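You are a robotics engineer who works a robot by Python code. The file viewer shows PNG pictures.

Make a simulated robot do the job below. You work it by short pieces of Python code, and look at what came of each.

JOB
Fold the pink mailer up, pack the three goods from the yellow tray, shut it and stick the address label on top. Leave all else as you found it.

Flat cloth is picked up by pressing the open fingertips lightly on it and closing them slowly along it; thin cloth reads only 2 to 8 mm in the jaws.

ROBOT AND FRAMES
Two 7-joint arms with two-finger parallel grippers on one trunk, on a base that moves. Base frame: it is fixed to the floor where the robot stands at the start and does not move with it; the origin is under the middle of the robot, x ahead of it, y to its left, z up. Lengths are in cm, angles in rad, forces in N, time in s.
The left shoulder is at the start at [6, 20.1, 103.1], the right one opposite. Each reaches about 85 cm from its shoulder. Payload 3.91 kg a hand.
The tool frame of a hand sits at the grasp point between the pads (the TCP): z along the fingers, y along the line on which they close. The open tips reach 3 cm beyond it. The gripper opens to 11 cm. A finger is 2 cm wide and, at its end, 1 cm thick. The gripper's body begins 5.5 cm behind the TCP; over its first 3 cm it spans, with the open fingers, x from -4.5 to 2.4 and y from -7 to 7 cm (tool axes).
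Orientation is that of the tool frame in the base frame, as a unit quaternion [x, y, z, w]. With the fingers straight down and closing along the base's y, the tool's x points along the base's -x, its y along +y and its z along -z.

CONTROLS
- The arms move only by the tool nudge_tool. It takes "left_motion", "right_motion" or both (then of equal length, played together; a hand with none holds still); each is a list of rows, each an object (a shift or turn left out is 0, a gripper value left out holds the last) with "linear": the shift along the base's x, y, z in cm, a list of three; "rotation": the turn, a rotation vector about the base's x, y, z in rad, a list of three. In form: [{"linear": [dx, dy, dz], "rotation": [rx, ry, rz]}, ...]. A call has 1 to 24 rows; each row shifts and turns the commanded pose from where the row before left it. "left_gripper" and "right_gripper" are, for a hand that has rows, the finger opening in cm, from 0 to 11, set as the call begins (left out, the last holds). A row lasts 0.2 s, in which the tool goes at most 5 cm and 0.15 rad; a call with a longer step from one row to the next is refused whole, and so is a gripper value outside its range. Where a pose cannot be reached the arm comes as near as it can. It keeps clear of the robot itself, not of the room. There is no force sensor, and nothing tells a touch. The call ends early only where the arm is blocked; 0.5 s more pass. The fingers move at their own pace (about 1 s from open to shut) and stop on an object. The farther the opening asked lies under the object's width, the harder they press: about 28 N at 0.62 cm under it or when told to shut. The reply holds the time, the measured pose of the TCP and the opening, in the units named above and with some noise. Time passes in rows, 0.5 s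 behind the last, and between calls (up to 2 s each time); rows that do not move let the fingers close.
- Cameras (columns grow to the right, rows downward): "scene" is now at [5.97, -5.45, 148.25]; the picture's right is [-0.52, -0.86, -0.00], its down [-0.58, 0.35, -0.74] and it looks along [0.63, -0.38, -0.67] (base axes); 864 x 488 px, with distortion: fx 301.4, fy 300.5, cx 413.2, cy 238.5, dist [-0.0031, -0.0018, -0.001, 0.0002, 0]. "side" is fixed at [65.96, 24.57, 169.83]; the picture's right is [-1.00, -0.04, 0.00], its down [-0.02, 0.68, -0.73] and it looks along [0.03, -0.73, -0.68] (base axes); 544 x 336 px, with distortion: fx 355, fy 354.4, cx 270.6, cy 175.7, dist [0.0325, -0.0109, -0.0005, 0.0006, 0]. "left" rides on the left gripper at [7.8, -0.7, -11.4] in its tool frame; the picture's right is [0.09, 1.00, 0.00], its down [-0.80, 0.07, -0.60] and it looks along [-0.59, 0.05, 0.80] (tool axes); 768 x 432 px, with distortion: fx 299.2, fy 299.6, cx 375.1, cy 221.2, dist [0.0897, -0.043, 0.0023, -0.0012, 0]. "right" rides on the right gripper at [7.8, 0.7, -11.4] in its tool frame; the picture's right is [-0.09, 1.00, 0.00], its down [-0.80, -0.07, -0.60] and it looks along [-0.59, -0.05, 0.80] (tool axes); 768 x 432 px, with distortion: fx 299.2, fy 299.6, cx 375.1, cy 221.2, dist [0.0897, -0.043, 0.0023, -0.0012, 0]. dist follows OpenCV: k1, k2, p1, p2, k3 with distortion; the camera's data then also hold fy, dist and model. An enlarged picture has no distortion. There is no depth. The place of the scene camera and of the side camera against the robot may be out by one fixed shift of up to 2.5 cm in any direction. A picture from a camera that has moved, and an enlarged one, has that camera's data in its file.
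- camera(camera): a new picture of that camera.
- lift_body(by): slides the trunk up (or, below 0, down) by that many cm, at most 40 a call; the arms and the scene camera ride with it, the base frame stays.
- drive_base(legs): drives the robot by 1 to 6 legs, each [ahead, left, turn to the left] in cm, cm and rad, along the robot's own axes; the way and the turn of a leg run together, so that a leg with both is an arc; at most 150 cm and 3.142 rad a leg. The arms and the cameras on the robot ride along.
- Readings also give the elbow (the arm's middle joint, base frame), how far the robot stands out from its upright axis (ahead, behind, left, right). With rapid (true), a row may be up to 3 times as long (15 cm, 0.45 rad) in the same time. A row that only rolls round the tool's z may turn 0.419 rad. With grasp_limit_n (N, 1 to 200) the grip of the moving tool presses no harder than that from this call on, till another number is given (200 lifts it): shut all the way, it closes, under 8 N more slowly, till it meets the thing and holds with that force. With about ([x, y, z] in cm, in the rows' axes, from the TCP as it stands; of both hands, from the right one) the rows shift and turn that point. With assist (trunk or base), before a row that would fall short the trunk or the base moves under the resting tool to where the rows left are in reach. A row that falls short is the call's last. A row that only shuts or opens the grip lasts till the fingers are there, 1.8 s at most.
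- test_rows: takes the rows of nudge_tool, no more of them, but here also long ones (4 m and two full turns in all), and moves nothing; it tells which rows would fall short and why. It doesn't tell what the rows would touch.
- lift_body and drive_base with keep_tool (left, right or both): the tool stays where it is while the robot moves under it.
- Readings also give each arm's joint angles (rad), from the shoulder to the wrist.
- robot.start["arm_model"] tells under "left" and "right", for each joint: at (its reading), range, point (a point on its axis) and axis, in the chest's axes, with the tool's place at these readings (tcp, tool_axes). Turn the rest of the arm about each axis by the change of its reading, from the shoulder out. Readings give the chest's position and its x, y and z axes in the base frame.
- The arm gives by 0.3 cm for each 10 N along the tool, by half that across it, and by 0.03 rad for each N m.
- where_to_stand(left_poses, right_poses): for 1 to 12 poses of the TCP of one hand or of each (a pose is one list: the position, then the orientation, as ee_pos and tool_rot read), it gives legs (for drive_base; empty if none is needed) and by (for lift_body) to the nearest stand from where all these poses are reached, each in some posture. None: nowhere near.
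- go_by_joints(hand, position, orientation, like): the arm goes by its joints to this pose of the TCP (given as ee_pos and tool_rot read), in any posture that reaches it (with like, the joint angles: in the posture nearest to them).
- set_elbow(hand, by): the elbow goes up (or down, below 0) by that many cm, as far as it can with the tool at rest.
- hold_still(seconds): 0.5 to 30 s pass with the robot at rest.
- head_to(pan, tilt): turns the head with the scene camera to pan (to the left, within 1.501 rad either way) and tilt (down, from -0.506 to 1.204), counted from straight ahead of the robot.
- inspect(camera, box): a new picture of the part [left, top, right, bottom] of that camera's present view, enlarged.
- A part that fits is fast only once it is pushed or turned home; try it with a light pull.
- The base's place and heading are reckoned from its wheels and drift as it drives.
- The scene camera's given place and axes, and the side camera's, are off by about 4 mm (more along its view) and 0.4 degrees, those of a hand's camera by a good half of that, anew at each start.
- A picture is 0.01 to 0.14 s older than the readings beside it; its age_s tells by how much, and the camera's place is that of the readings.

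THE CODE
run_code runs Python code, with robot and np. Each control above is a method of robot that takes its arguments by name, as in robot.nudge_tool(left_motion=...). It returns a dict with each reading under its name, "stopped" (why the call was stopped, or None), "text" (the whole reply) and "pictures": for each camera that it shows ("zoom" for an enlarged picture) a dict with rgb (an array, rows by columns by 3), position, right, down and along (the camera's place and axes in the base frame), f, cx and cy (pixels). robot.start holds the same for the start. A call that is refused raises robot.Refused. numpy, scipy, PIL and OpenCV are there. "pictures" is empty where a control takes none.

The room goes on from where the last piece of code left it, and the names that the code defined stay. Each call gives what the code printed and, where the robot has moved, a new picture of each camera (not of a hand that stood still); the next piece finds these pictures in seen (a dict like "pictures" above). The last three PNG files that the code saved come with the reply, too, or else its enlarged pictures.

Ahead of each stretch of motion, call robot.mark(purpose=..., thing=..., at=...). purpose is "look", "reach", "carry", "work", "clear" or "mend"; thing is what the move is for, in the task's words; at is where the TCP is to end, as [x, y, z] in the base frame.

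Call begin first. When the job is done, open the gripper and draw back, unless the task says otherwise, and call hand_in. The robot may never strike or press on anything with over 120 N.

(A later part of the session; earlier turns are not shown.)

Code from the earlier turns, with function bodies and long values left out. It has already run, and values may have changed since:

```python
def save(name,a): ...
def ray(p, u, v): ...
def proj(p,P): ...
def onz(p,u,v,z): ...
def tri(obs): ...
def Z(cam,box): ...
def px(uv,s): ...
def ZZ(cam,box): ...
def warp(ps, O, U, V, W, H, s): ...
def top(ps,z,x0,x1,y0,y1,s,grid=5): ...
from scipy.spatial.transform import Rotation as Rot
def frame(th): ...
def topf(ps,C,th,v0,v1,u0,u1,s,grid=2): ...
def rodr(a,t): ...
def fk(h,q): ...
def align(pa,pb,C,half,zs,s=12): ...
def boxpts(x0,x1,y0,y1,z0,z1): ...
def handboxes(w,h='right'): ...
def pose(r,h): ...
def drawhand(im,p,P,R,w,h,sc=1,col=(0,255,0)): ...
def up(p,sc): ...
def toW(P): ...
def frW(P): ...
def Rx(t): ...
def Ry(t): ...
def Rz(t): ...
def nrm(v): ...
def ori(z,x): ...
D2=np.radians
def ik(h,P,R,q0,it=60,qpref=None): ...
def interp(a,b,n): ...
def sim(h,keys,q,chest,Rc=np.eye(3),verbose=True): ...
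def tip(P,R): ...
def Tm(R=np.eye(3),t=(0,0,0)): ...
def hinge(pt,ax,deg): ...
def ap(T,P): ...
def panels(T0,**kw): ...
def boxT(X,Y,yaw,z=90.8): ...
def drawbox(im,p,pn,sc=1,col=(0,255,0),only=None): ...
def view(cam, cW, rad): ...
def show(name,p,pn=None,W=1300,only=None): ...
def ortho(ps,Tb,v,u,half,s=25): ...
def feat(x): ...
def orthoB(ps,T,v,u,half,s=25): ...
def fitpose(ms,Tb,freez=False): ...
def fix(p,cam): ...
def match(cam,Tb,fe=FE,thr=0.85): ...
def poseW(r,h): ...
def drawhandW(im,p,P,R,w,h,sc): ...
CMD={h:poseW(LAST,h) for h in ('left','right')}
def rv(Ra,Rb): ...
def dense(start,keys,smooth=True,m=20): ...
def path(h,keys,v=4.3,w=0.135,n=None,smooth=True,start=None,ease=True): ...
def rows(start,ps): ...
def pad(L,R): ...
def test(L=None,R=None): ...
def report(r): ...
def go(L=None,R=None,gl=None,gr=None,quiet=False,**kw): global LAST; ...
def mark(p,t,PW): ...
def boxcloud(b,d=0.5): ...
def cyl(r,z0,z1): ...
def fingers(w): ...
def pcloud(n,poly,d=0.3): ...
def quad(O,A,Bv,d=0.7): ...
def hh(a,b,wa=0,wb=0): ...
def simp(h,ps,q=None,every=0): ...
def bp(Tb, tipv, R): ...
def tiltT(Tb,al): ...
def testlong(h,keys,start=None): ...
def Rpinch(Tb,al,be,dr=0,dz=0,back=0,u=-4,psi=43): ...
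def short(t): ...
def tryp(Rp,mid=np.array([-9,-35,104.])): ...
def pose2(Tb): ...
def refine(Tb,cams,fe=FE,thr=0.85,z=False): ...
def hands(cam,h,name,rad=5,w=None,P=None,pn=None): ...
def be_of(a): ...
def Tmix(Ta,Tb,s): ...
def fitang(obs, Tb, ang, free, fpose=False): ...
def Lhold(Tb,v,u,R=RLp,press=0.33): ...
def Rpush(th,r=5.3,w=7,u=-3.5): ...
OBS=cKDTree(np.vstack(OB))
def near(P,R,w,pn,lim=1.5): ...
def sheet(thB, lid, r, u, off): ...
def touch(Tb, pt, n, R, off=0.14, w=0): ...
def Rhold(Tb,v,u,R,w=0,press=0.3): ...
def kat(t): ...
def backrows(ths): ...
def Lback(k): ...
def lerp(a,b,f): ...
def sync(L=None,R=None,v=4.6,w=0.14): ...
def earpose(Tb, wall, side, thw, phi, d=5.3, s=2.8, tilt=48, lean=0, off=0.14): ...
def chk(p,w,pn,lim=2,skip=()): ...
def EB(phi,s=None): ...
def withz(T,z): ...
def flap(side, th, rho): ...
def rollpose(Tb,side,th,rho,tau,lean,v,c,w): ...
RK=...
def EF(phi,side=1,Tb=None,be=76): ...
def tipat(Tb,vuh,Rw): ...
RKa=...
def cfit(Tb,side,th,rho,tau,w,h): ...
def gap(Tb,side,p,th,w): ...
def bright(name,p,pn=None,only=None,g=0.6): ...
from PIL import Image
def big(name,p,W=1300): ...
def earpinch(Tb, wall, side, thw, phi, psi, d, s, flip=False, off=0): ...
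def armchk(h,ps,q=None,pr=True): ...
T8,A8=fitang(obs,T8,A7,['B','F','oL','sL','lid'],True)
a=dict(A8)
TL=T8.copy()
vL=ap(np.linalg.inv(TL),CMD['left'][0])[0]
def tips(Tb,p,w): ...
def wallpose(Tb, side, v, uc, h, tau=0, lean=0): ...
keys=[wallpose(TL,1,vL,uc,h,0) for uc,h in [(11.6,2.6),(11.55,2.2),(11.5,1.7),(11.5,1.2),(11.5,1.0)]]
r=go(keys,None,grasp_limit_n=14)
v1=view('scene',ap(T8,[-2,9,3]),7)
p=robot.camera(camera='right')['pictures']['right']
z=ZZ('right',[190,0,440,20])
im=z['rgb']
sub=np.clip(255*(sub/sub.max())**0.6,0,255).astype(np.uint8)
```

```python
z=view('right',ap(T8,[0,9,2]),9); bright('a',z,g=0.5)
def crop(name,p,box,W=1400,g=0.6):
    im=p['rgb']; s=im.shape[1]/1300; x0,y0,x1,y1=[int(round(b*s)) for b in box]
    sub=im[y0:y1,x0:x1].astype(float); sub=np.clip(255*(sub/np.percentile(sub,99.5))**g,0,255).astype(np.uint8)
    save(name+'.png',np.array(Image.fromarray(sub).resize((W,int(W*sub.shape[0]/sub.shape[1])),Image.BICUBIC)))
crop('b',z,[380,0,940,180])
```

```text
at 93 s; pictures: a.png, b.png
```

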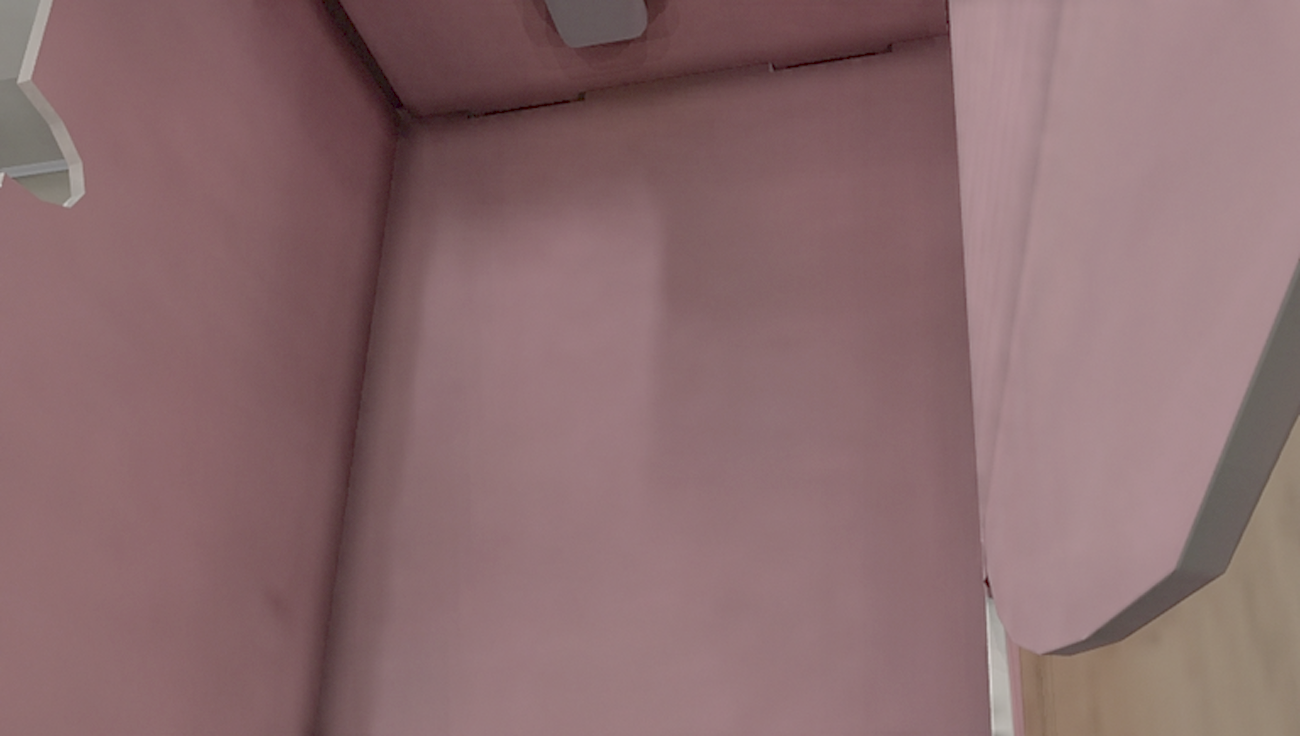

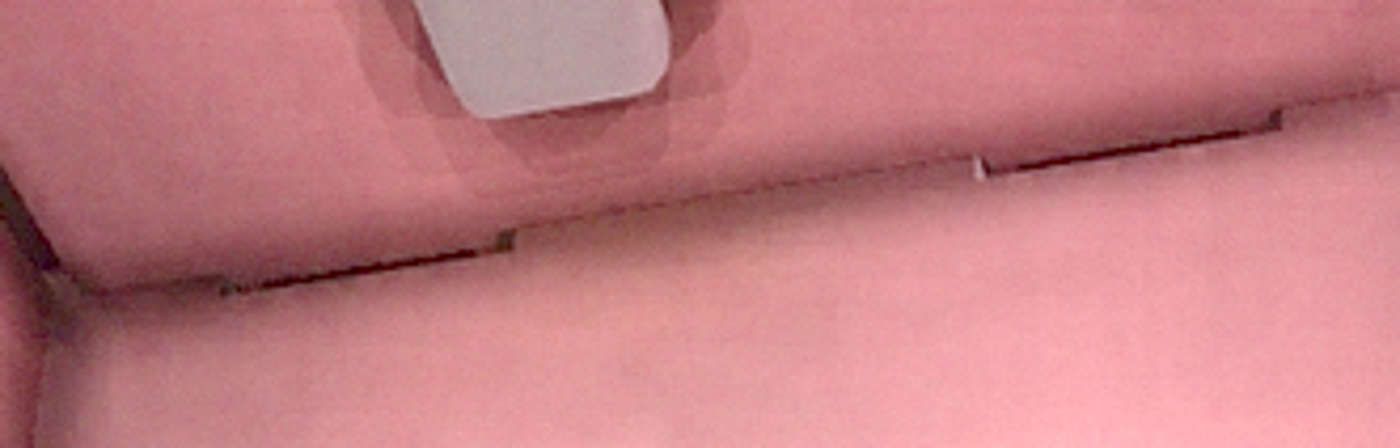

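```python
def earpush(Tb,wall,side,thw,phi,d,s,tilt,yaw,w,off=0.14,lean=0):
    # open jaws; the finger on the wall's side pushes the ear; yaw turns the fingers toward that wall
    t=D2(thw); a=np.array([wall*np.cos(t),0,np.sin(t)]); n=np.array([-wall*np.sin(t),0,np.cos(t)]); U=np.array([0,side,0.]); f=D2(phi)
    pt=np.array([7.65*wall,11.55*side,-0.14])+s*a+d*(np.cos(f)*U+np.sin(f)*n); m=np.sin(f)*U-np.cos(f)*n
    e=np.cos(D2(yaw))*U+np.sin(D2(yaw))*n
    z=-a*np.cos(D2(tilt))-e*np.sin(D2(tilt)); x=a*np.sin(D2(tilt))-e*np.cos(D2(tilt)); R=ori(z,x)
    if lean: R=Rot.from_rotvec(x*D2(lean)).as_matrix()@R
    yi=np.sign(R[:,1]@(-n))
    C=boxpts(-1,1,*sorted([yi*w/2,yi*(w/2+0.9)]),2.9,2.95)@R.T; cen=R@np.array([0,yi*(w/2+0.45),2.9])
    P=pt-cen+m*((cen@m)-(C@m).min()+off)
    return (ap(Tb,P),Tb[:3,:3]@R)
print(RK); print(RKa)
v1=view('scene',ap(T8,[3,0,5]),17); v2=view('side',ap(T8,[3,-3,5]),17)
a.update(B=88.5,F=85); pn=panels(T8,**a); bright('a',v1,pn); bright('b',v2,pn)
I=np.interp
def BE(phi,w=6): return earpush(T8,1,-1,88.5,phi,I(phi,[0,60,172],[3.3,4.8,5.3]),I(phi,[0,90,172],[3.4,3.2,2.8]),I(phi,[0,60,172],[52,46,42]),I(phi,[0,20,172],[0,3,38]),w)
for phi in (0,15,30,50,70,90,110,130,150,165,172):
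    b=dict(a); b['beR']=phi; p=BE(phi); print(phi,ap(np.linalg.inv(T8),p[0]).round(1),chk(p,6,panels(T8,**b),2))
armchk('right',dense(CMD['right'],[BE(f) for f in range(0,173,10)],False,2))
```

```text
[(-2.5, 0, 55, 24, -5.5, 5.4), (5, 0, 55, 24, -5.5, 5.4), (14, 2, 55, 24, -5.5, 5.4), (24, 8, 55, 23, -5.5, 5.3), (35, 17, 54, 20, -5.2, 5.2), (46, 27, 52, 16, -4.3, 5.1), (57, 35, 50, 12, -3.1, 5.0), (68, 42, 48, 8, -1.9, 4.9), (78, 49, 46, 4, -0.9, 4.8), (85, 57, 43, 1, -0.3, 4.8), (89, 68, 39, 0, 0, 4.8), (90, 80, 35, 0, 0, 4.8), (90, 92, 31, 0, 0, 4.8), (90, 104, 24, 0, 0, 4.8), (90, 116, 16, 0, 0, 4.9), (88, 129, 8, 0, 0, 5.0), (85, 140, 2, 0, 0, 5.1)]
[(-2.5, 0, 55, 24, -7.2, 5.4), (-2.5, 0, 55, 24, -5.6, 5.4), (2, 0, 55, 24, -5.5, 5.4), (8, 0, 55, 24, -5.5, 5.4), (15, 2, 55, 24, -5.5, 5.4), (22, 7, 55, 23, -5.5, 5.3), (29, 12, 55, 22, -5.4, 5.25), (36, 18, 54, 20, -5.1, 5.2), (44, 25, 52, 17, -4.5, 5.1), (52, 31, 51, 14, -3.7, 5.0), (60, 37, 50, 11, -2.8, 5.0), (68, 42, 48, 8, -1.9, 4.9), (75, 47, 47, 5, -1.2, 4.8), (81, 52, 45, 3, -0.6, 4.8), (85, 57, 43, 1, -0.3, 4.8)]
0 [  4.9 -17.1   5.1] ['fing-beR 0.1']
15 [  4.  -17.4   5.2] ['fing-beR 0.1']
30 [  2.9 -17.3   5.2] ['fing-beR 0.2']
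50 [  1.1 -16.7   5.3] ['fing-beR 0.2']
70 [ -0.3 -15.3   5.3] ['fing-beR 0.2']
90 [ -1.1 -13.3   5.3] ['body-feR 1.1', 'fing-beR 0.1']
110 [ -1.2 -11.2   5.3] ['body-feR 0.9', 'fing-F 1.7', 'fing-feR 1.6', 'fing-beR 0.1']
130 [-0.7 -9.1  5.2] ['body-F 0.5', 'body-feR 0.7', 'fing-F 1.8', 'fing-beR 0.2']
150 [ 0.3 -7.3  5.1] ['body-F 0.9', 'fing-beR 0.1']
165 [ 1.5 -6.2  5. ] ['body-F 1.9', 'fing-B 1.4', 'fing-beR 0.2']
172 [ 2.1 -5.8  5. ] ['fing-base 2.0', 'fing-B 0.8', 'fing-beR 0.1']
right err 0.00 marg 0.55 cardaxis 10.6 q [0.08 0.68 0.31 2.05 1.2  0.01 1.08] elb [-13. -35. 135.] wr [ -1. -19. 111.]
at 93 s; pictures: a.png, b.png
```

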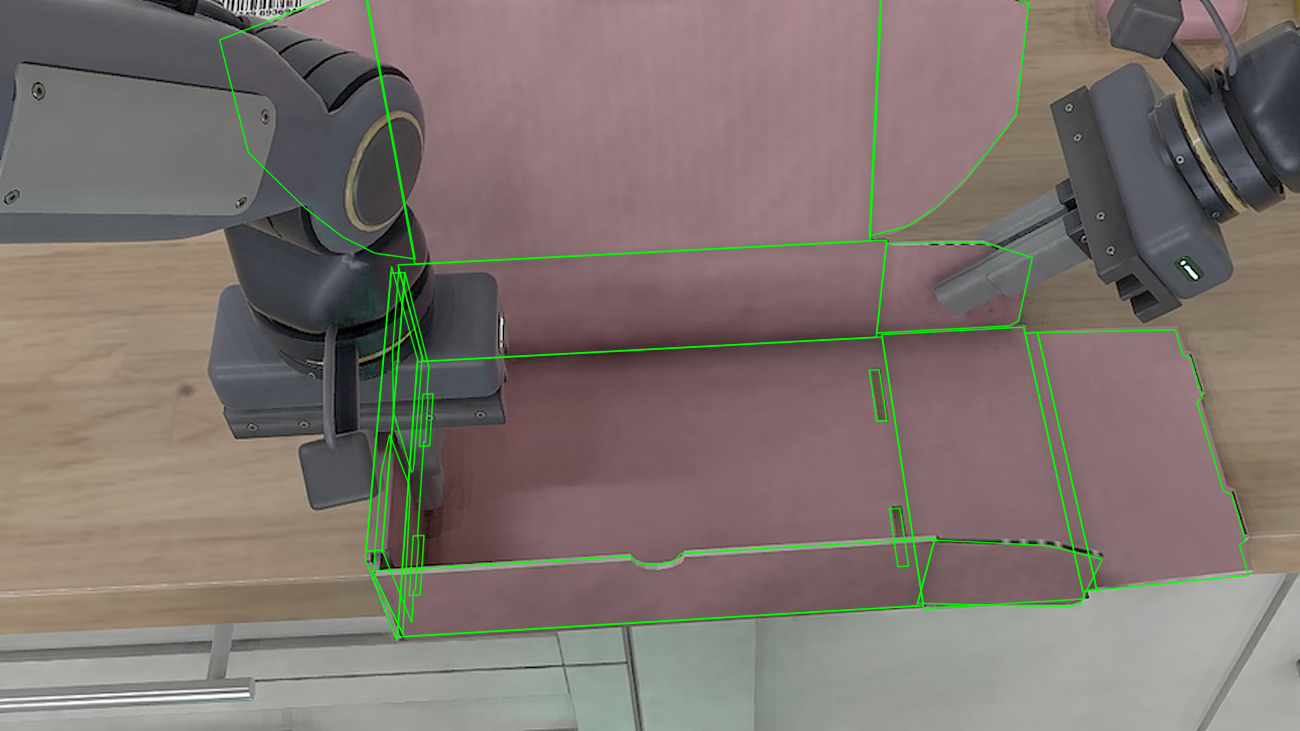

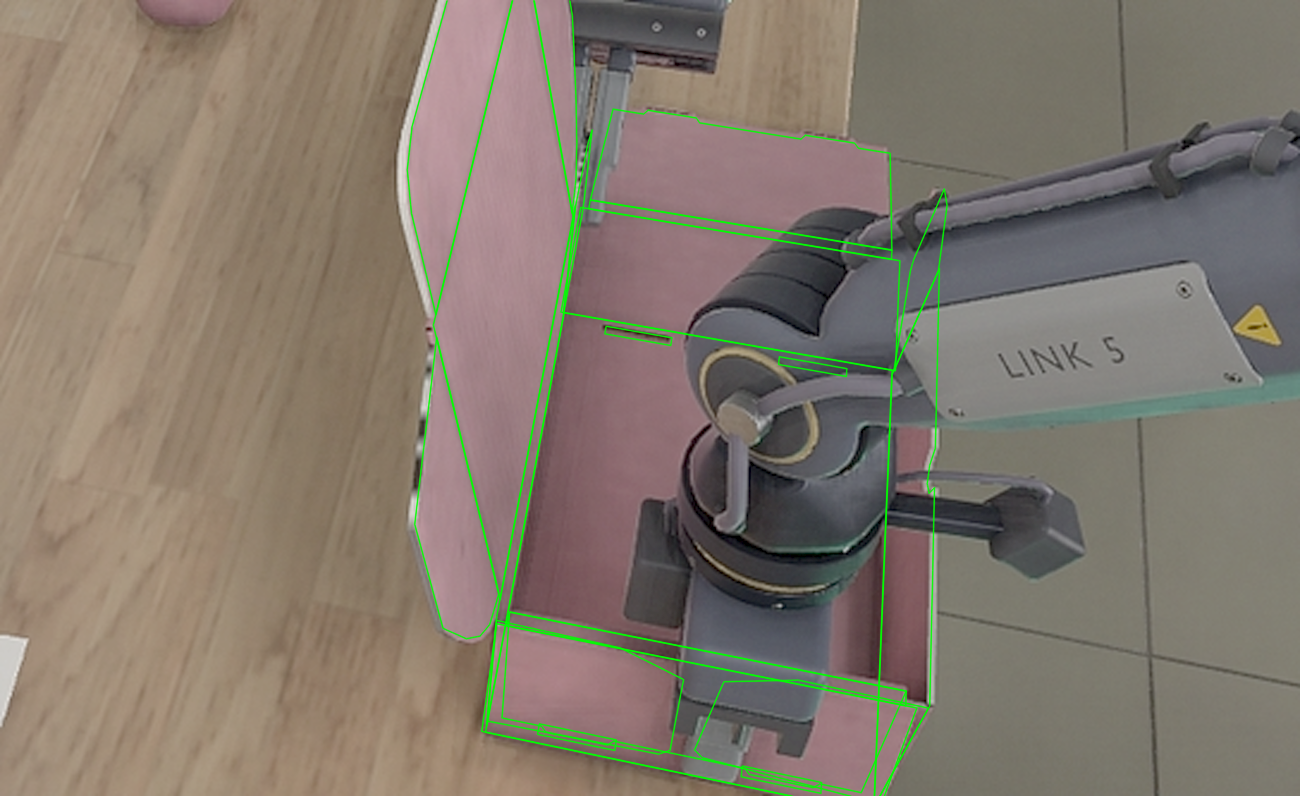

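```python
WE=5
def BE(phi,w=WE): return earpush(T8,1,-1,88.5,phi,I(phi,[0,60,172],[3.3,4.9,5.4]),I(phi,[0,80,172],[3.4,4.0,3.8]),I(phi,[0,60,110,172],[52,41,33,33]),I(phi,[0,30,110,172],[0,3,14,36]),w)
for phi in (0,15,30,50,70,90,110,130,150,165,172):
    b=dict(a); b['beR']=phi; p=BE(phi); print(phi,ap(np.linalg.inv(T8),p[0]).round(1),chk(p,WE,panels(T8,**b),2.5,skip=('fing-beR',)))
qe=armchk('right',dense(CMD['right'],[BE(f) for f in range(0,173,10)],False,2))
def FE(phi,w=WE): return earpush(T8,-1,-1,85.5,phi,I(phi,[0,60,172],[5.3,5.3,5.4]),I(phi,[0,80,172],[3.8,3.9,3.8]),I(phi,[0,110,172],[40,36,36]),I(phi,[0,110,172],[-8,0,18]),w)
for phi in (-15,0,15,30,50,70,90,110,130,150,165,172):
    b=dict(a); b['beR']=88; b['feR']=max(phi,-5); p=FE(phi); print(phi,ap(np.linalg.inv(T8),p[0]).round(1),chk(p,WE,panels(T8,**b),2.5,skip=('fing-feR',)))
qe2=armchk('right',dense(BE(170),[FE(f) for f in range(0,173,10)],False,2),q=qe)
```

```text
0 [  5.4 -17.1   5.1] ['fing-oR 2.4']
15 [  4.5 -17.4   5.3] []
30 [  3.4 -17.5   5.6] []
50 [  1.8 -17.    5.9] []
70 [  0.3 -15.6   6.2] []
90 [ -0.4 -13.7   6.4] []
110 [ -0.6 -11.6   6.4] []
130 [-0.2 -9.5  6.4] []
150 [ 0.9 -7.5  6.3] []
165 [ 2.  -6.3  6.3] ['body-lid 2.4', 'body-wR 2.4', 'fing-B 1.4', 'fing-lid 2.0']
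172 [ 2.7 -5.9  6.2] ['body-lid 1.9', 'body-wR 2.0', 'fing-B 0.8', 'fing-lid 1.4']
right err 0.00 marg 0.67 cardaxis 10.6 q [-0.4   0.64 -0.21  1.94  0.64  0.3   1.79] elb [-16. -27. 139.] wr [  1. -17. 115.]
-15 [ -7.5 -18.7   5.9] []
0 [ -6.2 -19.1   6. ] []
15 [ -4.9 -19.1   6.2] []
30 [ -3.6 -18.7   6.3] []
50 [ -2.  -17.8   6.5] []
70 [ -0.7 -16.3   6.6] ['fing-beR 2.0']
90 [  0.1 -14.3   6.7] ['fing-beR 0.2']
110 [  0.2 -12.4   6.7] ['fing-beR 0.1']
130 [ -0.2 -10.3   6.7] ['fing-beR 0.3']
150 [-1.3 -8.5  6.5] ['fing-beR 2.1']
165 [-2.5 -7.4  6.4] ['fing-F 1.5']
172 [-3.2 -7.   6.4] ['fing-F 0.9']
right err 0.00 marg 0.53 cardaxis 19.5 q [-0.04  0.65  0.11  1.86  0.29  0.74  1.17] elb [-14. -33. 136.] wr [  4. -21. 114.]
at 93 s; pictures: none, as the robot has not moved
```

```python
phis=[4,22,44,68,92,116,138,156,167,172]
Rp=[CMD['right']]+[BE(f) for f in phis]
LH=wallpose(TL,1,vL,11.55,1.45,0)
Lp=[CMD['left'],LH]+[LH]*(len(Rp)-2)
st=[(round(float(np.linalg.norm(b[0]-a_[0])),2),round(float(np.linalg.norm(rv(a_[1],b[1]))),3)) for a_,b in zip(Rp,Rp[1:])]; print(st)
if max(s[1] for s in st)>0.148:
    Rp=[CMD['right']]+path('right',[BE(f) for f in [0]+phis],v=2.6,w=0.135,smooth=False); Lp=[CMD['left'],LH]+[LH]*(len(Rp)-2)
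print(len(Rp)); test(Lp,Rp)
mark('work','pink mailer right back ear',Rp[-1][0])
r=go(Lp,Rp,gr=WE,grasp_limit_n=200)
a['beR']=172; pn=panels(T8,**a)
v1=view('scene',ap(T8,[3,0,5]),17); v2=view('side',ap(T8,[3,-3,5]),17)
bright('a',v1,pn); bright('b',v2,pn); bright('c',view('left',ap(T8,[5,-8,3]),9))
```

```text
[(2.57, 0.015), (1.23, 0.066), (1.84, 0.085), (2.33, 0.093), (2.49, 0.088), (2.54, 0.095), (2.41, 0.136), (2.0, 0.111), (1.23, 0.068), (0.56, 0.031)]
11
11 rows: every row is in reach
left W [ 3.08  9.28 95.89] meas-cmd [-0.07  0.08  0.29] [-0.003 -0.006  0.007] grip 0.92 q [-0.297, 0.602, -0.117, 1.883, -0.405, 0.764, 0.52]
right W [ 7.39 -7.66 97.45] meas-cmd [0.   0.18 0.31] [ 0.    -0.001  0.003] grip 4.99 q [-0.428, 0.637, -0.227, 1.943, 0.639, 0.304, 1.82]
['time_s: 96.0', "left joints allow a turn about the tool's z of: [4.014, -3.665]", "right joints allow a turn about the tool's z of: [1.571, -6.283]"] stopped: None
at 96 s; pictures: scene, right, side, a.png, b.png, c.png
```

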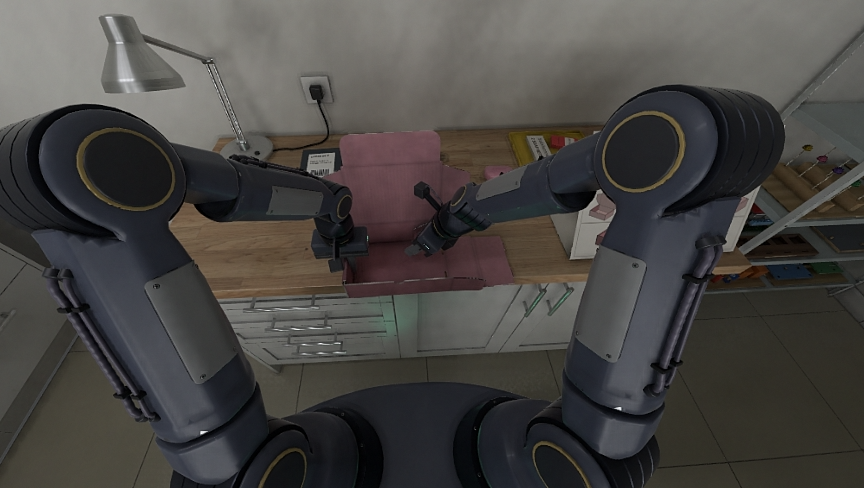

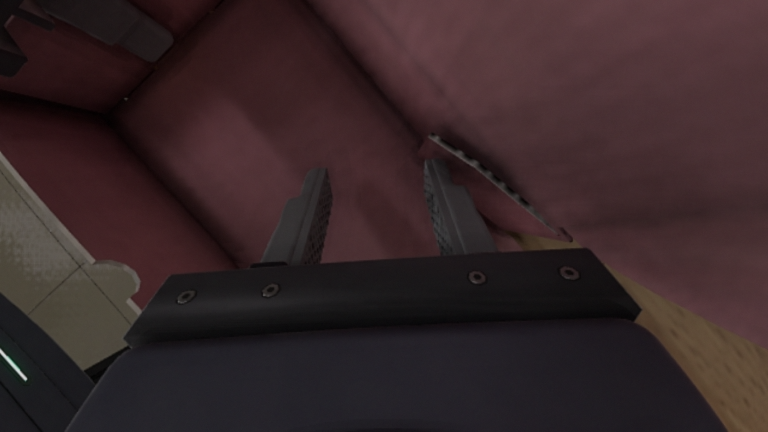

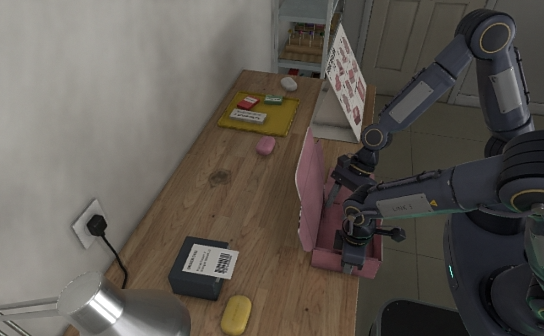

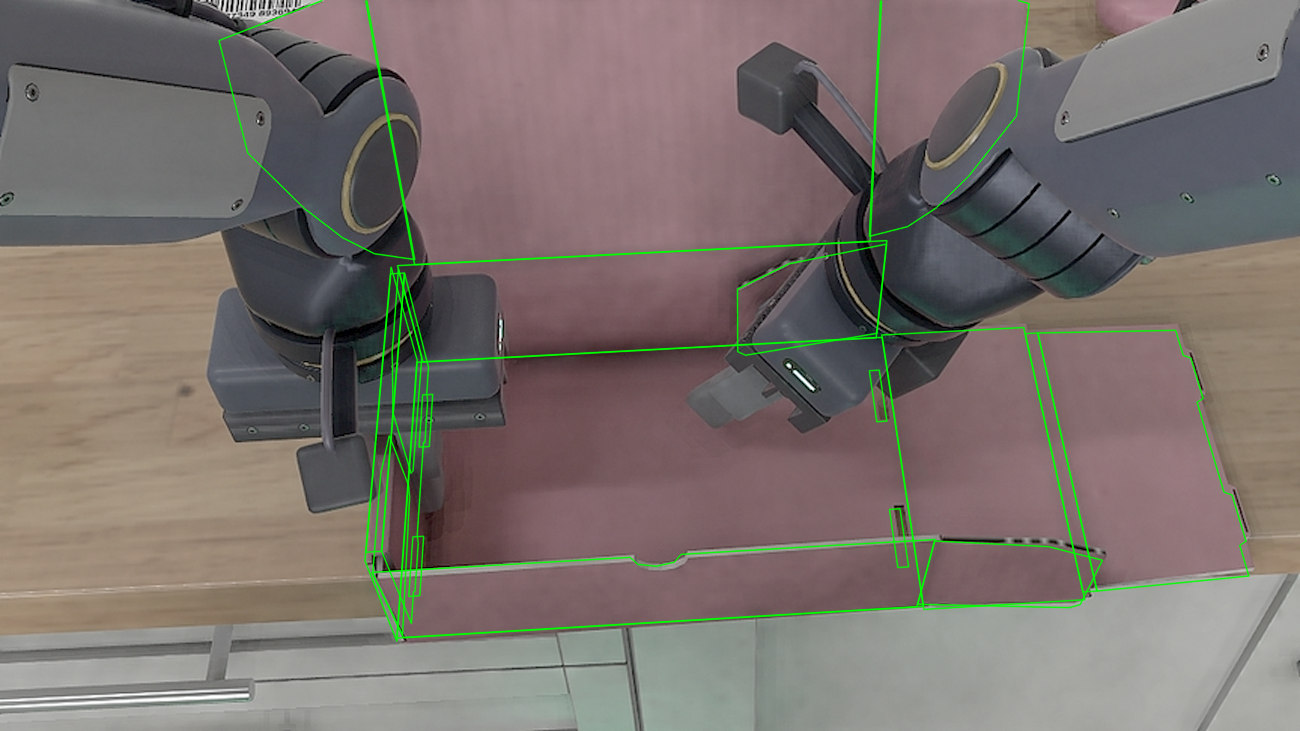

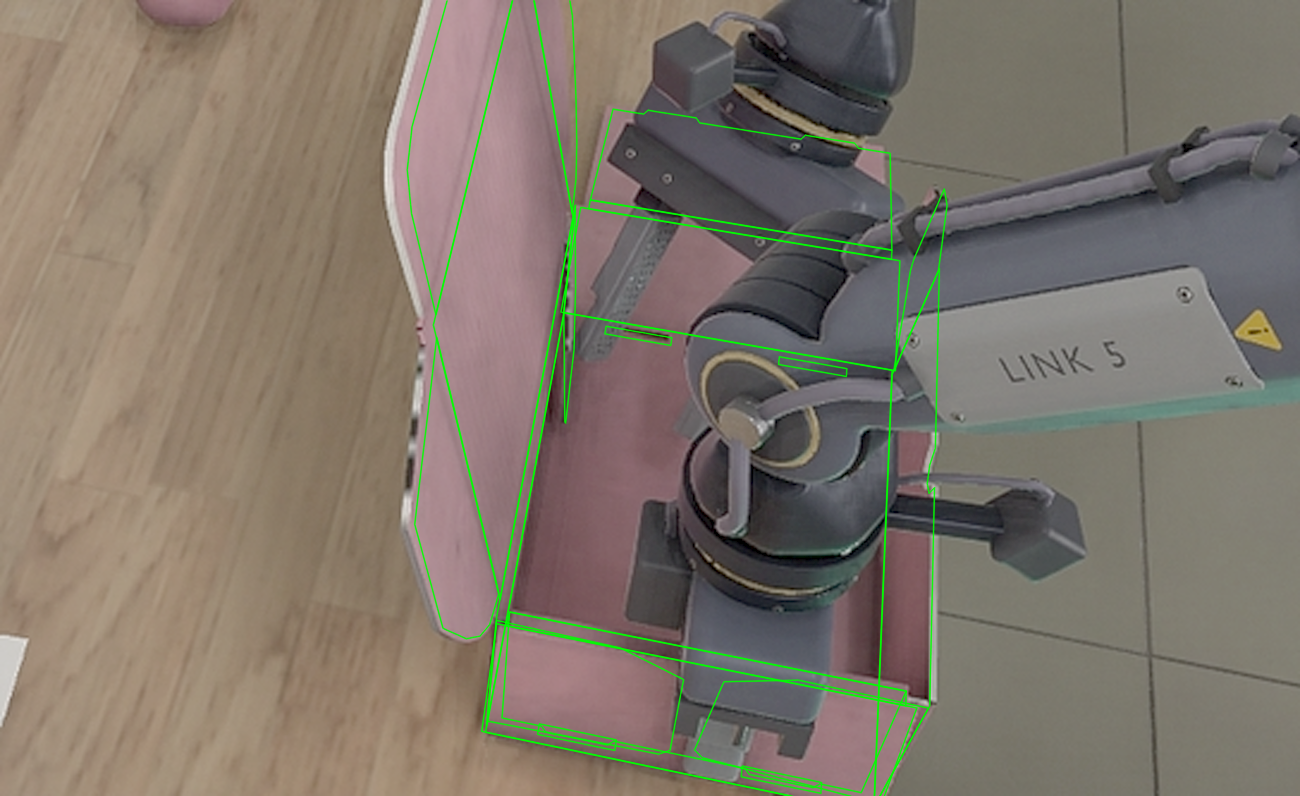

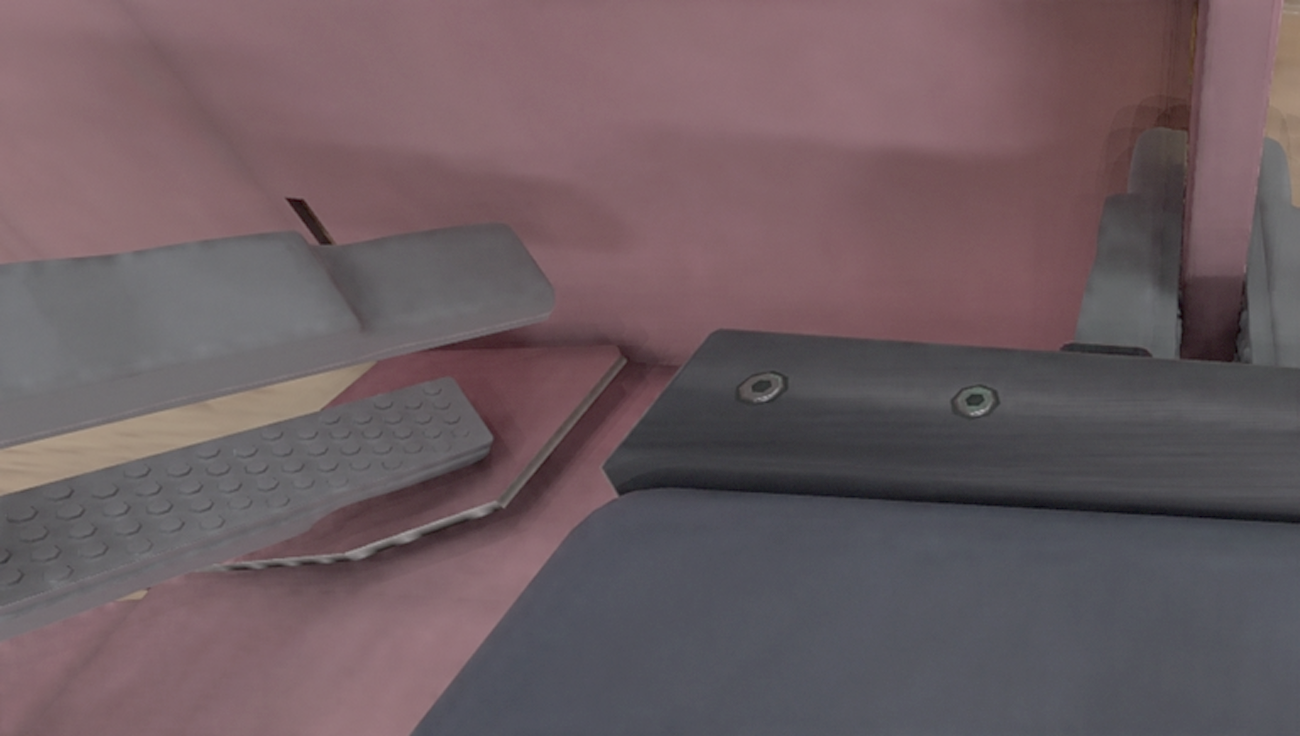

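```python
T8b=T8.copy()
def ax_pose(Tb,side,tilt,yaw,roll):
    # fingers point down and inward (tilt), yaw toward the back; roll 0: camera up/inward, 90: camera toward the robot
    e=np.array([-np.sin(D2(yaw)),side*np.cos(D2(yaw)),0]); k=np.array([0,0,1.])
    z=-k*np.cos(D2(tilt))-e*np.sin(D2(tilt)); x=k*np.sin(D2(tilt))-e*np.cos(D2(tilt)); y=np.cross(z,x)
    if y[0]>0: y=-y
    return ori(z,x*np.cos(D2(roll))+y*np.sin(D2(roll)))
def earpt(wall,side,thw,phi,d,s):
    t=D2(thw); a_=np.array([wall*np.cos(t),0,np.sin(t)]); n=np.array([-wall*np.sin(t),0,np.cos(t)]); U=np.array([0,side,0.]); f=D2(phi)
    return np.array([7.65*wall,11.55*side,-0.14])+s*a_+d*(np.cos(f)*U+np.sin(f)*n), np.sin(f)*U-np.cos(f)*n
def FE(phi):
    R=ax_pose(T8b,-1,I(phi,[0,170],[38,40]),I(phi,[0,90,170],[14,2,-16]),I(phi,[-25,170],[20,80]))
    pt,m=earpt(-1,-1,85,phi,I(phi,[0,170],[5.4,5.4]),I(phi,[0,170],[3.6,3.4])); return touch(T8b,pt,m,R)
Rc=CMD['right']; tip0=ap(np.linalg.inv(T8b),Rc[0]+3*Rc[1][:,2]); print(tip0)
k1=bp(T8b,[2.6,-5.6,8.3],ax_pose(T8b,-1,33,32,4))
k2=bp(T8b,[-3.5,-11,9.6],ax_pose(T8b,-1,35,26,10))
k3=bp(T8b,[-9.8,-15.8,9.0],ax_pose(T8b,-1,37,18,16))
k4=FE(-24)
Ra=path('right',[k1,k2,k3,k4],ease=False,v=4.0)
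Rb=path('right',[FE(f) for f in range(-14,171,8)]+[FE(171)],start=k4,v=2.8,ease=False,smooth=False)
b=dict(a); b['beR']=92; b['feR']=-5
for i,p in enumerate(Ra): print(i,ap(np.linalg.inv(T8),p[0]+3*p[1][:,2]).round(1),chk(p,0 if i>1 else 3,panels(T8,**b),2))
for phi in (-10,0,30,50,70,90,110,130,150,165,171):
    b['feR']=max(phi,-5); p=FE(phi); print(phi,ap(np.linalg.inv(T8),p[0]+3*p[1][:,2]).round(1),chk(p,0,panels(T8,**b),2.5,skip=('fing-feR',)))
qe=armchk('right',Ra); qe=armchk('right',Rb,q=qe); print(len(Ra),len(Rb)); test(None,Ra+Rb)
TR=T8.copy()
pre=rollpose(TR,-1,-2.5,0,55,24,-9.4,5.4,6)
qp=armchk('right',dense(Rb[-1],[pre],False),q=qe); print(np.linalg.norm(rv(Rb[-1][1],pre[1])),pre[0])
qq=armchk('right',dense(pre,[rollpose(TR,-1,*k,6) for k in RK],False,3),q=qp)
```

```text
[ 3.58773828 -4.5727722   3.68378087]
0 [ 3.1 -5.1  7.2] []
1 [ 1.3 -6.8  8.9] []
2 [-1.3 -9.1  9.4] []
3 [ -4.  -11.4   9.6] []
4 [ -6.7 -13.7   9.5] []
5 [ -9.4 -15.7   9.1] ['fing-feR 1.9']
6 [-10.9 -15.9   6.6] ['fing-feR 1.2']
7 [-11.3 -15.9   3.1] ['fing-feR 1.3']
-10 [-10.1 -16.6   3.2] []
0 [ -9.1 -16.9   3.3] []
30 [ -6.1 -16.6   3.5] []
50 [ -4.5 -15.7   3.6] []
70 [ -3.3 -14.4   3.7] []
90 [ -2.6 -12.6   3.7] ['fing-beR 2.0']
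110 [ -2.5 -10.7   3.7] ['fing-beR 1.6']
130 [-3.1 -8.9  3.6] ['fing-beR 2.3']
150 [-4.2 -7.4  3.5] []
165 [-5.4 -6.6  3.4] ['fing-F 1.5']
171 [-6.  -6.3  3.3] ['fing-F 1.0']
right err 0.00 marg 0.31 cardaxis 26.0 q [ 0.12  0.33 -0.14  2.34  0.78  0.54  0.48] elb [-23. -37. 140.] wr [-10. -32. 113.]
right err 0.00 marg 0.39 cardaxis 20.5 q [ 0.05  0.65  0.14  1.92  0.36  0.78 -0.29] elb [-14. -35. 136.] wr [  3. -23. 112.]
8 12
20 rows: every row is in reach
right err 0.00 marg 0.49 cardaxis 15.1 q [ 1.24  0.79  0.42  2.09  0.72  0.64 -1.43] elb [-26. -54. 125.] wr [-14. -47.  98.]
0.6615397314906665 [ -5.59053308 -31.40397906  86.78794116]
right err 0.00 marg 0.55 cardaxis 11.6 q [-0.39  0.65 -0.1   1.77 -0.32  0.85  0.52] elb [-15. -27. 139.] wr [  5. -14. 118.]
at 96 s; pictures: scene, side
```

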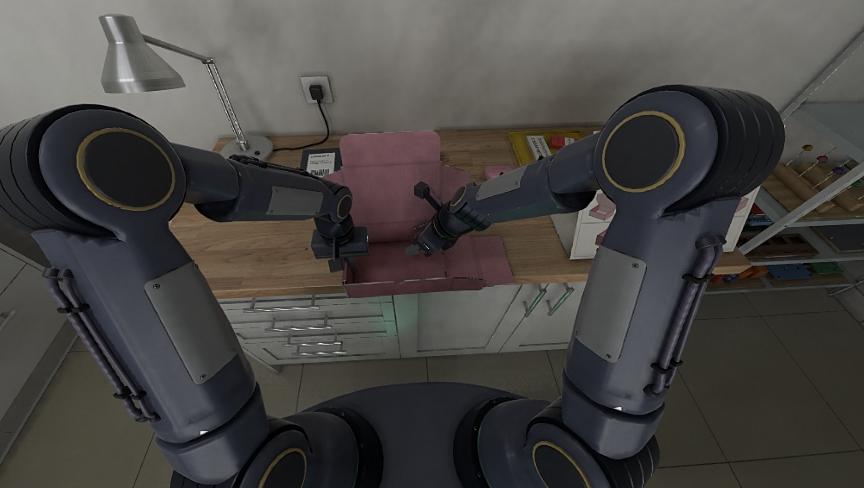

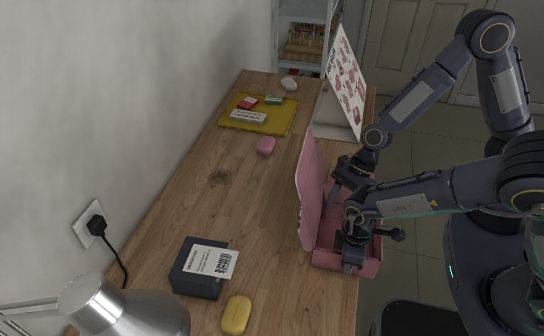

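```python
k3=bp(T8b,[-10.3,-15.8,9.2],ax_pose(T8b,-1,37,18,16)); k4=FE(-26)
Ra=path('right',[k1,k2,k3,k4],ease=False,v=4.0)
Rb=path('right',[FE(f) for f in range(-14,171,8)]+[FE(172)],start=k4,v=2.8,ease=True,smooth=False)
mark('work','pink mailer right front ear',Rb[-1][0])
r=go(None,Ra+Rb,gr=0)
a['beR']=90; a['feR']=171; pn=panels(T8,**a)
v1=view('scene',ap(T8,[3,0,5]),17); v2=view('side',ap(T8,[3,-3,5]),17)
bright('a',v1,pn); bright('b',v2,pn); v3=view('left',ap(T8,[0,-9,3]),12); bright('c',v3,pn)
```

```text
left W [ 3.03  9.25 95.88] meas-cmd [-0.12  0.05  0.28] [-0.003 -0.006 -0.001] grip 0.91 q [-0.295, 0.602, -0.113, 1.885, -0.407, 0.764, 0.515]
right W [ -0.61 -10.09  96.69] meas-cmd [0.2  0.12 0.14] [ 0.002  0.004 -0.001] grip 0.03 q [0.035, 0.649, 0.133, 1.913, 0.372, 0.785, -0.29]
['time_s: 100.7', "right joints allow a turn about the tool's z of: [3.84, -4.014]"] stopped: None
at 101 s; pictures: scene, right, side, a.png, b.png, c.png
```

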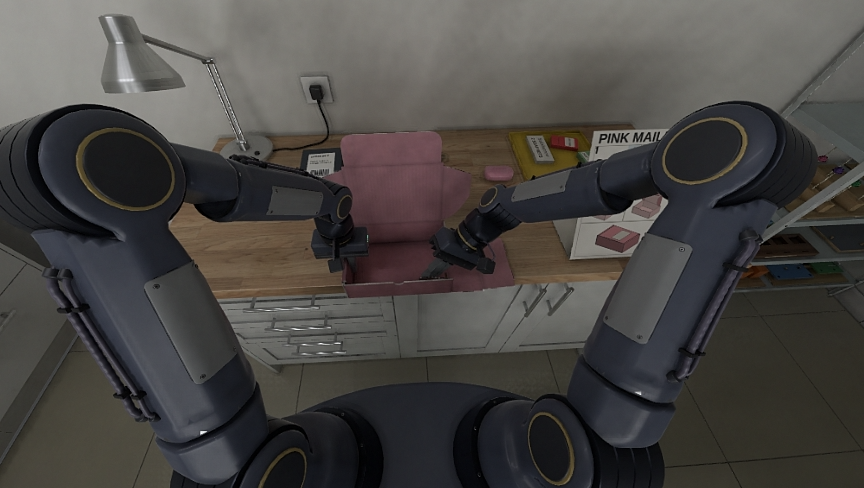

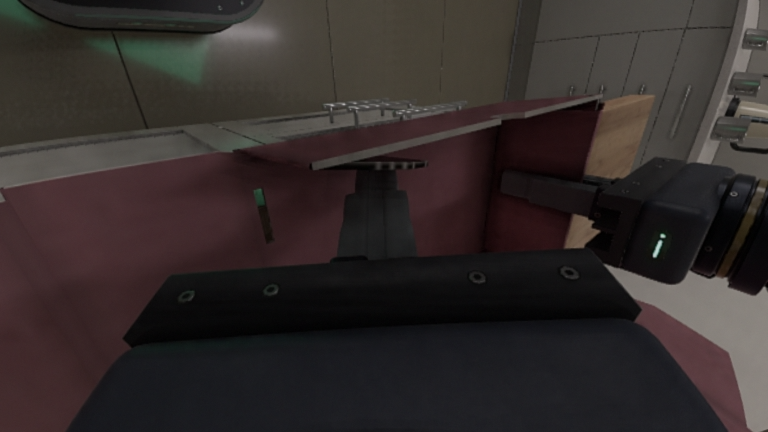

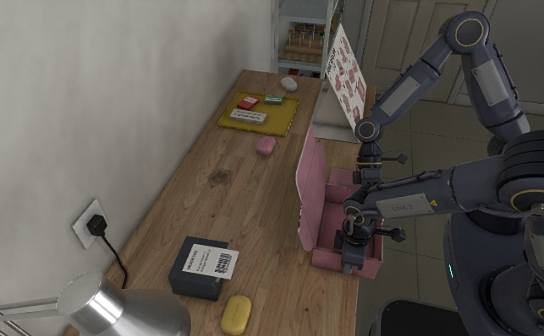

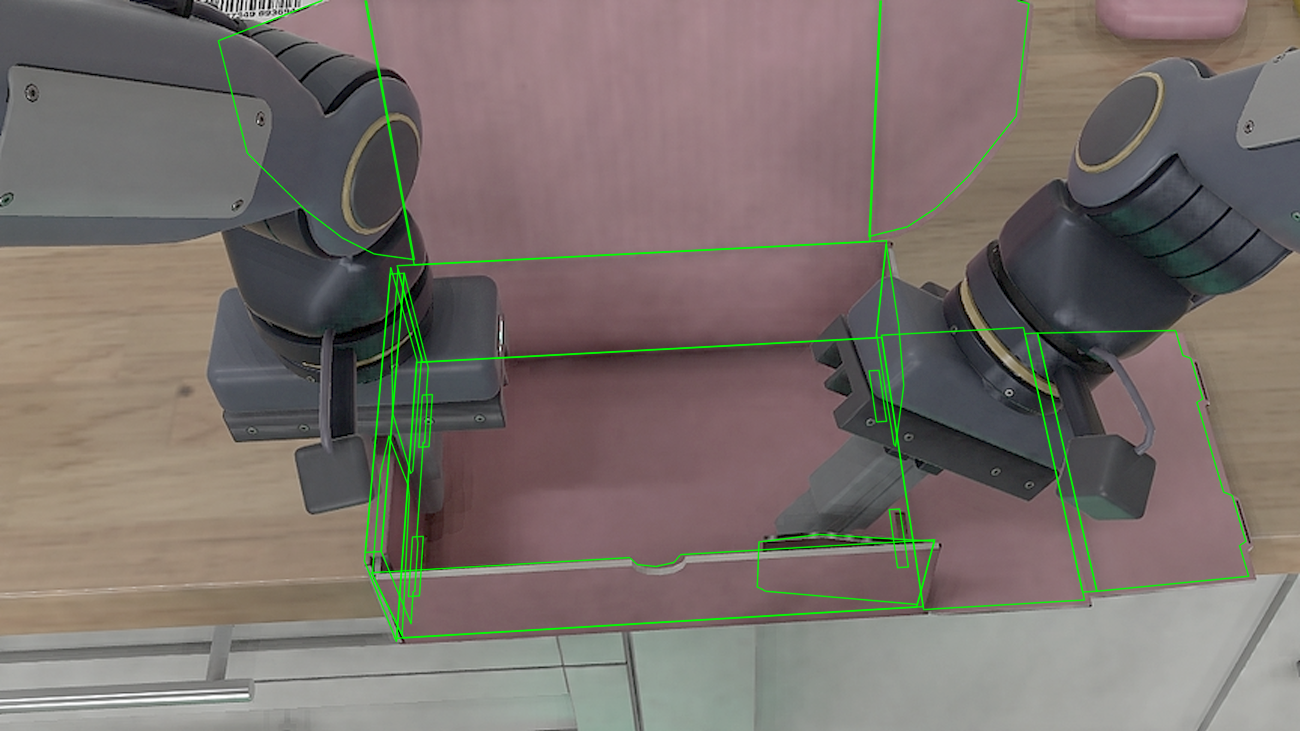

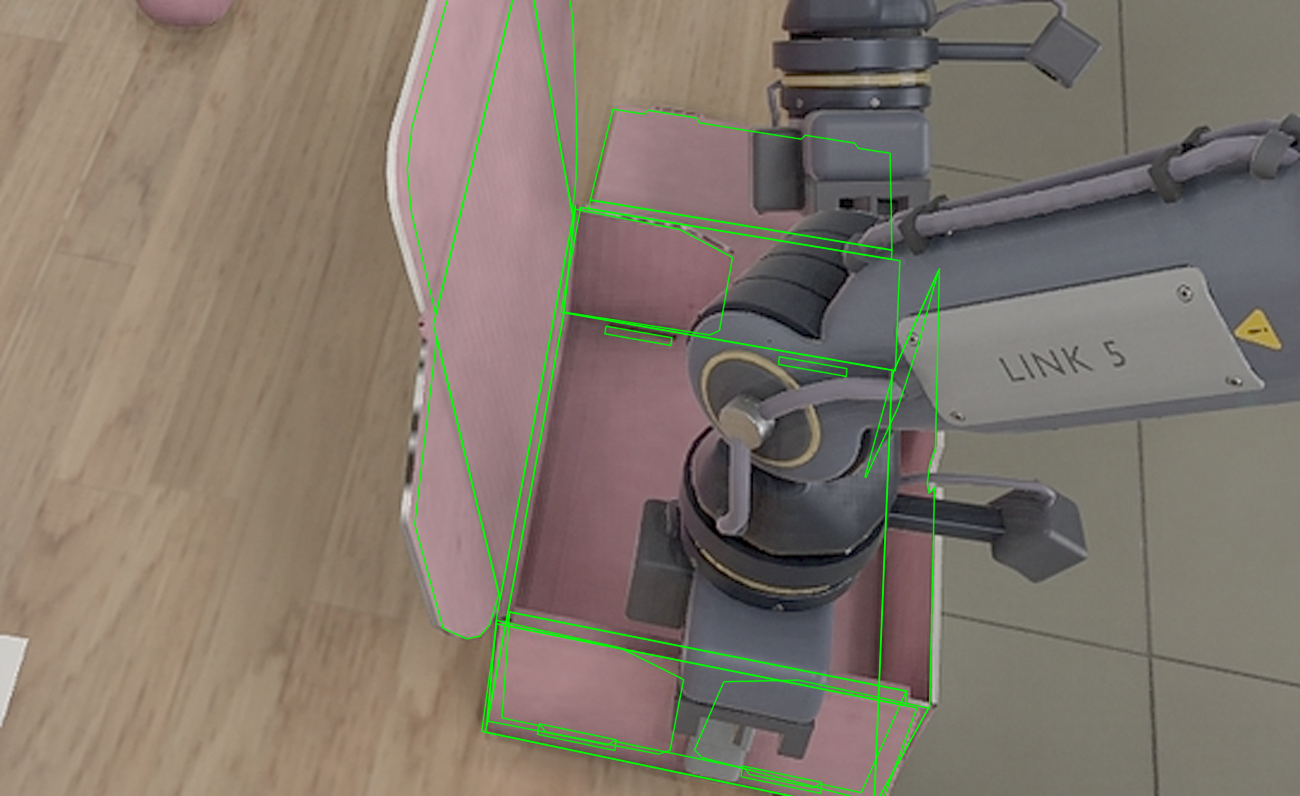

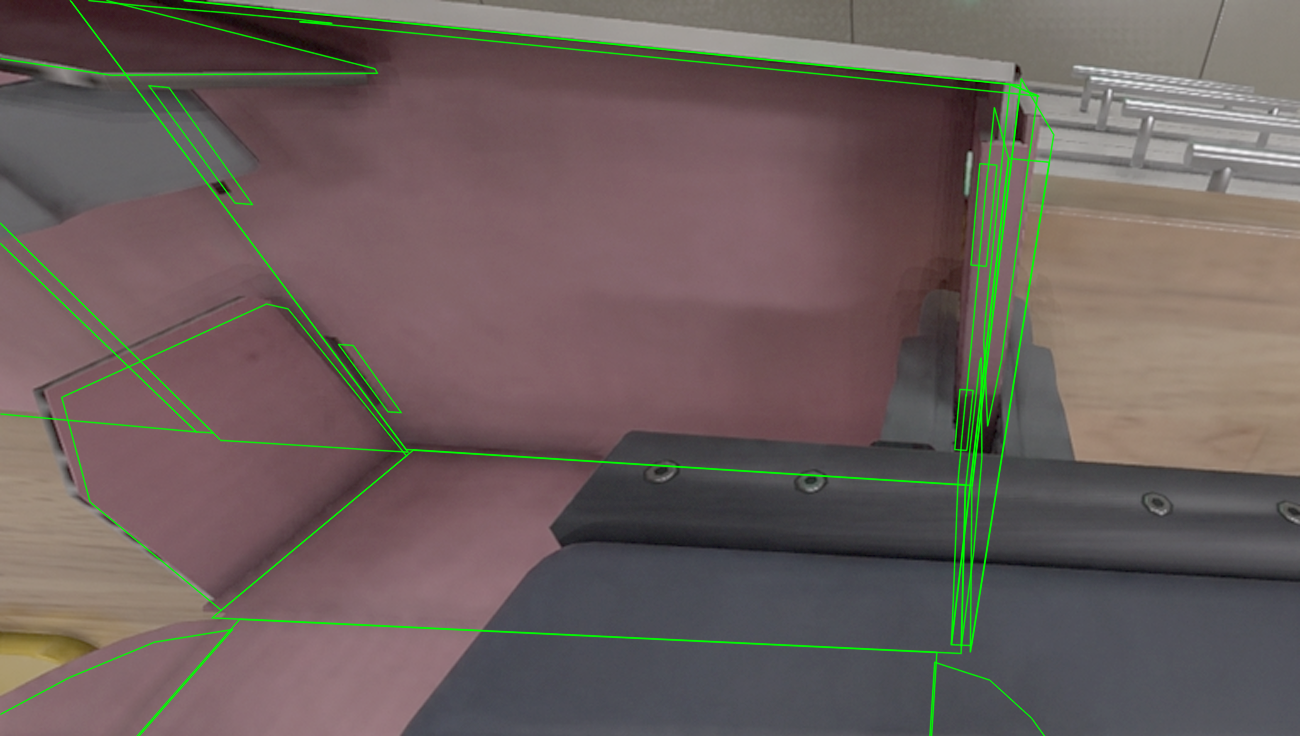

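```python
D=OBS.data; print(D.shape,D.min(0),D.max(0))
import collections
print(sorted(collections.Counter(map(tuple,(D/np.array([3,8,8])).round().astype(int).tolist())).items())[:40])
z=view('scene',np.array([0,-35,78.]),16); bright('a',z)
pr=robot.camera(camera='right')['pictures']['right']
zr=ZZ('right',[300,70,500,140]); bright('b',zr)
```

```text
(3632, 3) [ 23.2 -40.8  90.7] [43.48914893 32.         98.08849125]
[((8, 3, 11), 48), ((8, 3, 12), 72), ((8, 4, 11), 33), ((8, 4, 12), 51), ((9, 3, 11), 40), ((9, 3, 12), 48), ((9, 4, 11), 28), ((9, 4, 12), 36), ((10, 2, 12), 32), ((10, 3, 11), 28), ((10, 3, 12), 64), ((10, 4, 11), 19), ((10, 4, 12), 33), ((11, -5, 11), 30), ((11, -5, 12), 48), ((11, -4, 11), 34), ((11, -4, 12), 54), ((11, 2, 11), 70), ((11, 2, 12), 241), ((11, 3, 11), 64), ((11, 3, 12), 216), ((12, -5, 11), 32), ((12, -5, 12), 40), ((12, -4, 11), 36), ((12, -4, 12), 44), ((12, 2, 11), 90), ((12, 2, 12), 303), ((12, 3, 11), 72), ((12, 3, 12), 236), ((13, -5, 11), 30), ((13, -5, 12), 48), ((13, -4, 11), 34), ((13, -4, 12), 54), ((13, 2, 11), 86), ((13, 2, 12), 286), ((13, 3, 11), 72), ((13, 3, 12), 241), ((14, 2, 11), 92), ((14, 2, 12), 283), ((14, 3, 11), 66)]
at 101 s; pictures: a.png, b.png
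```

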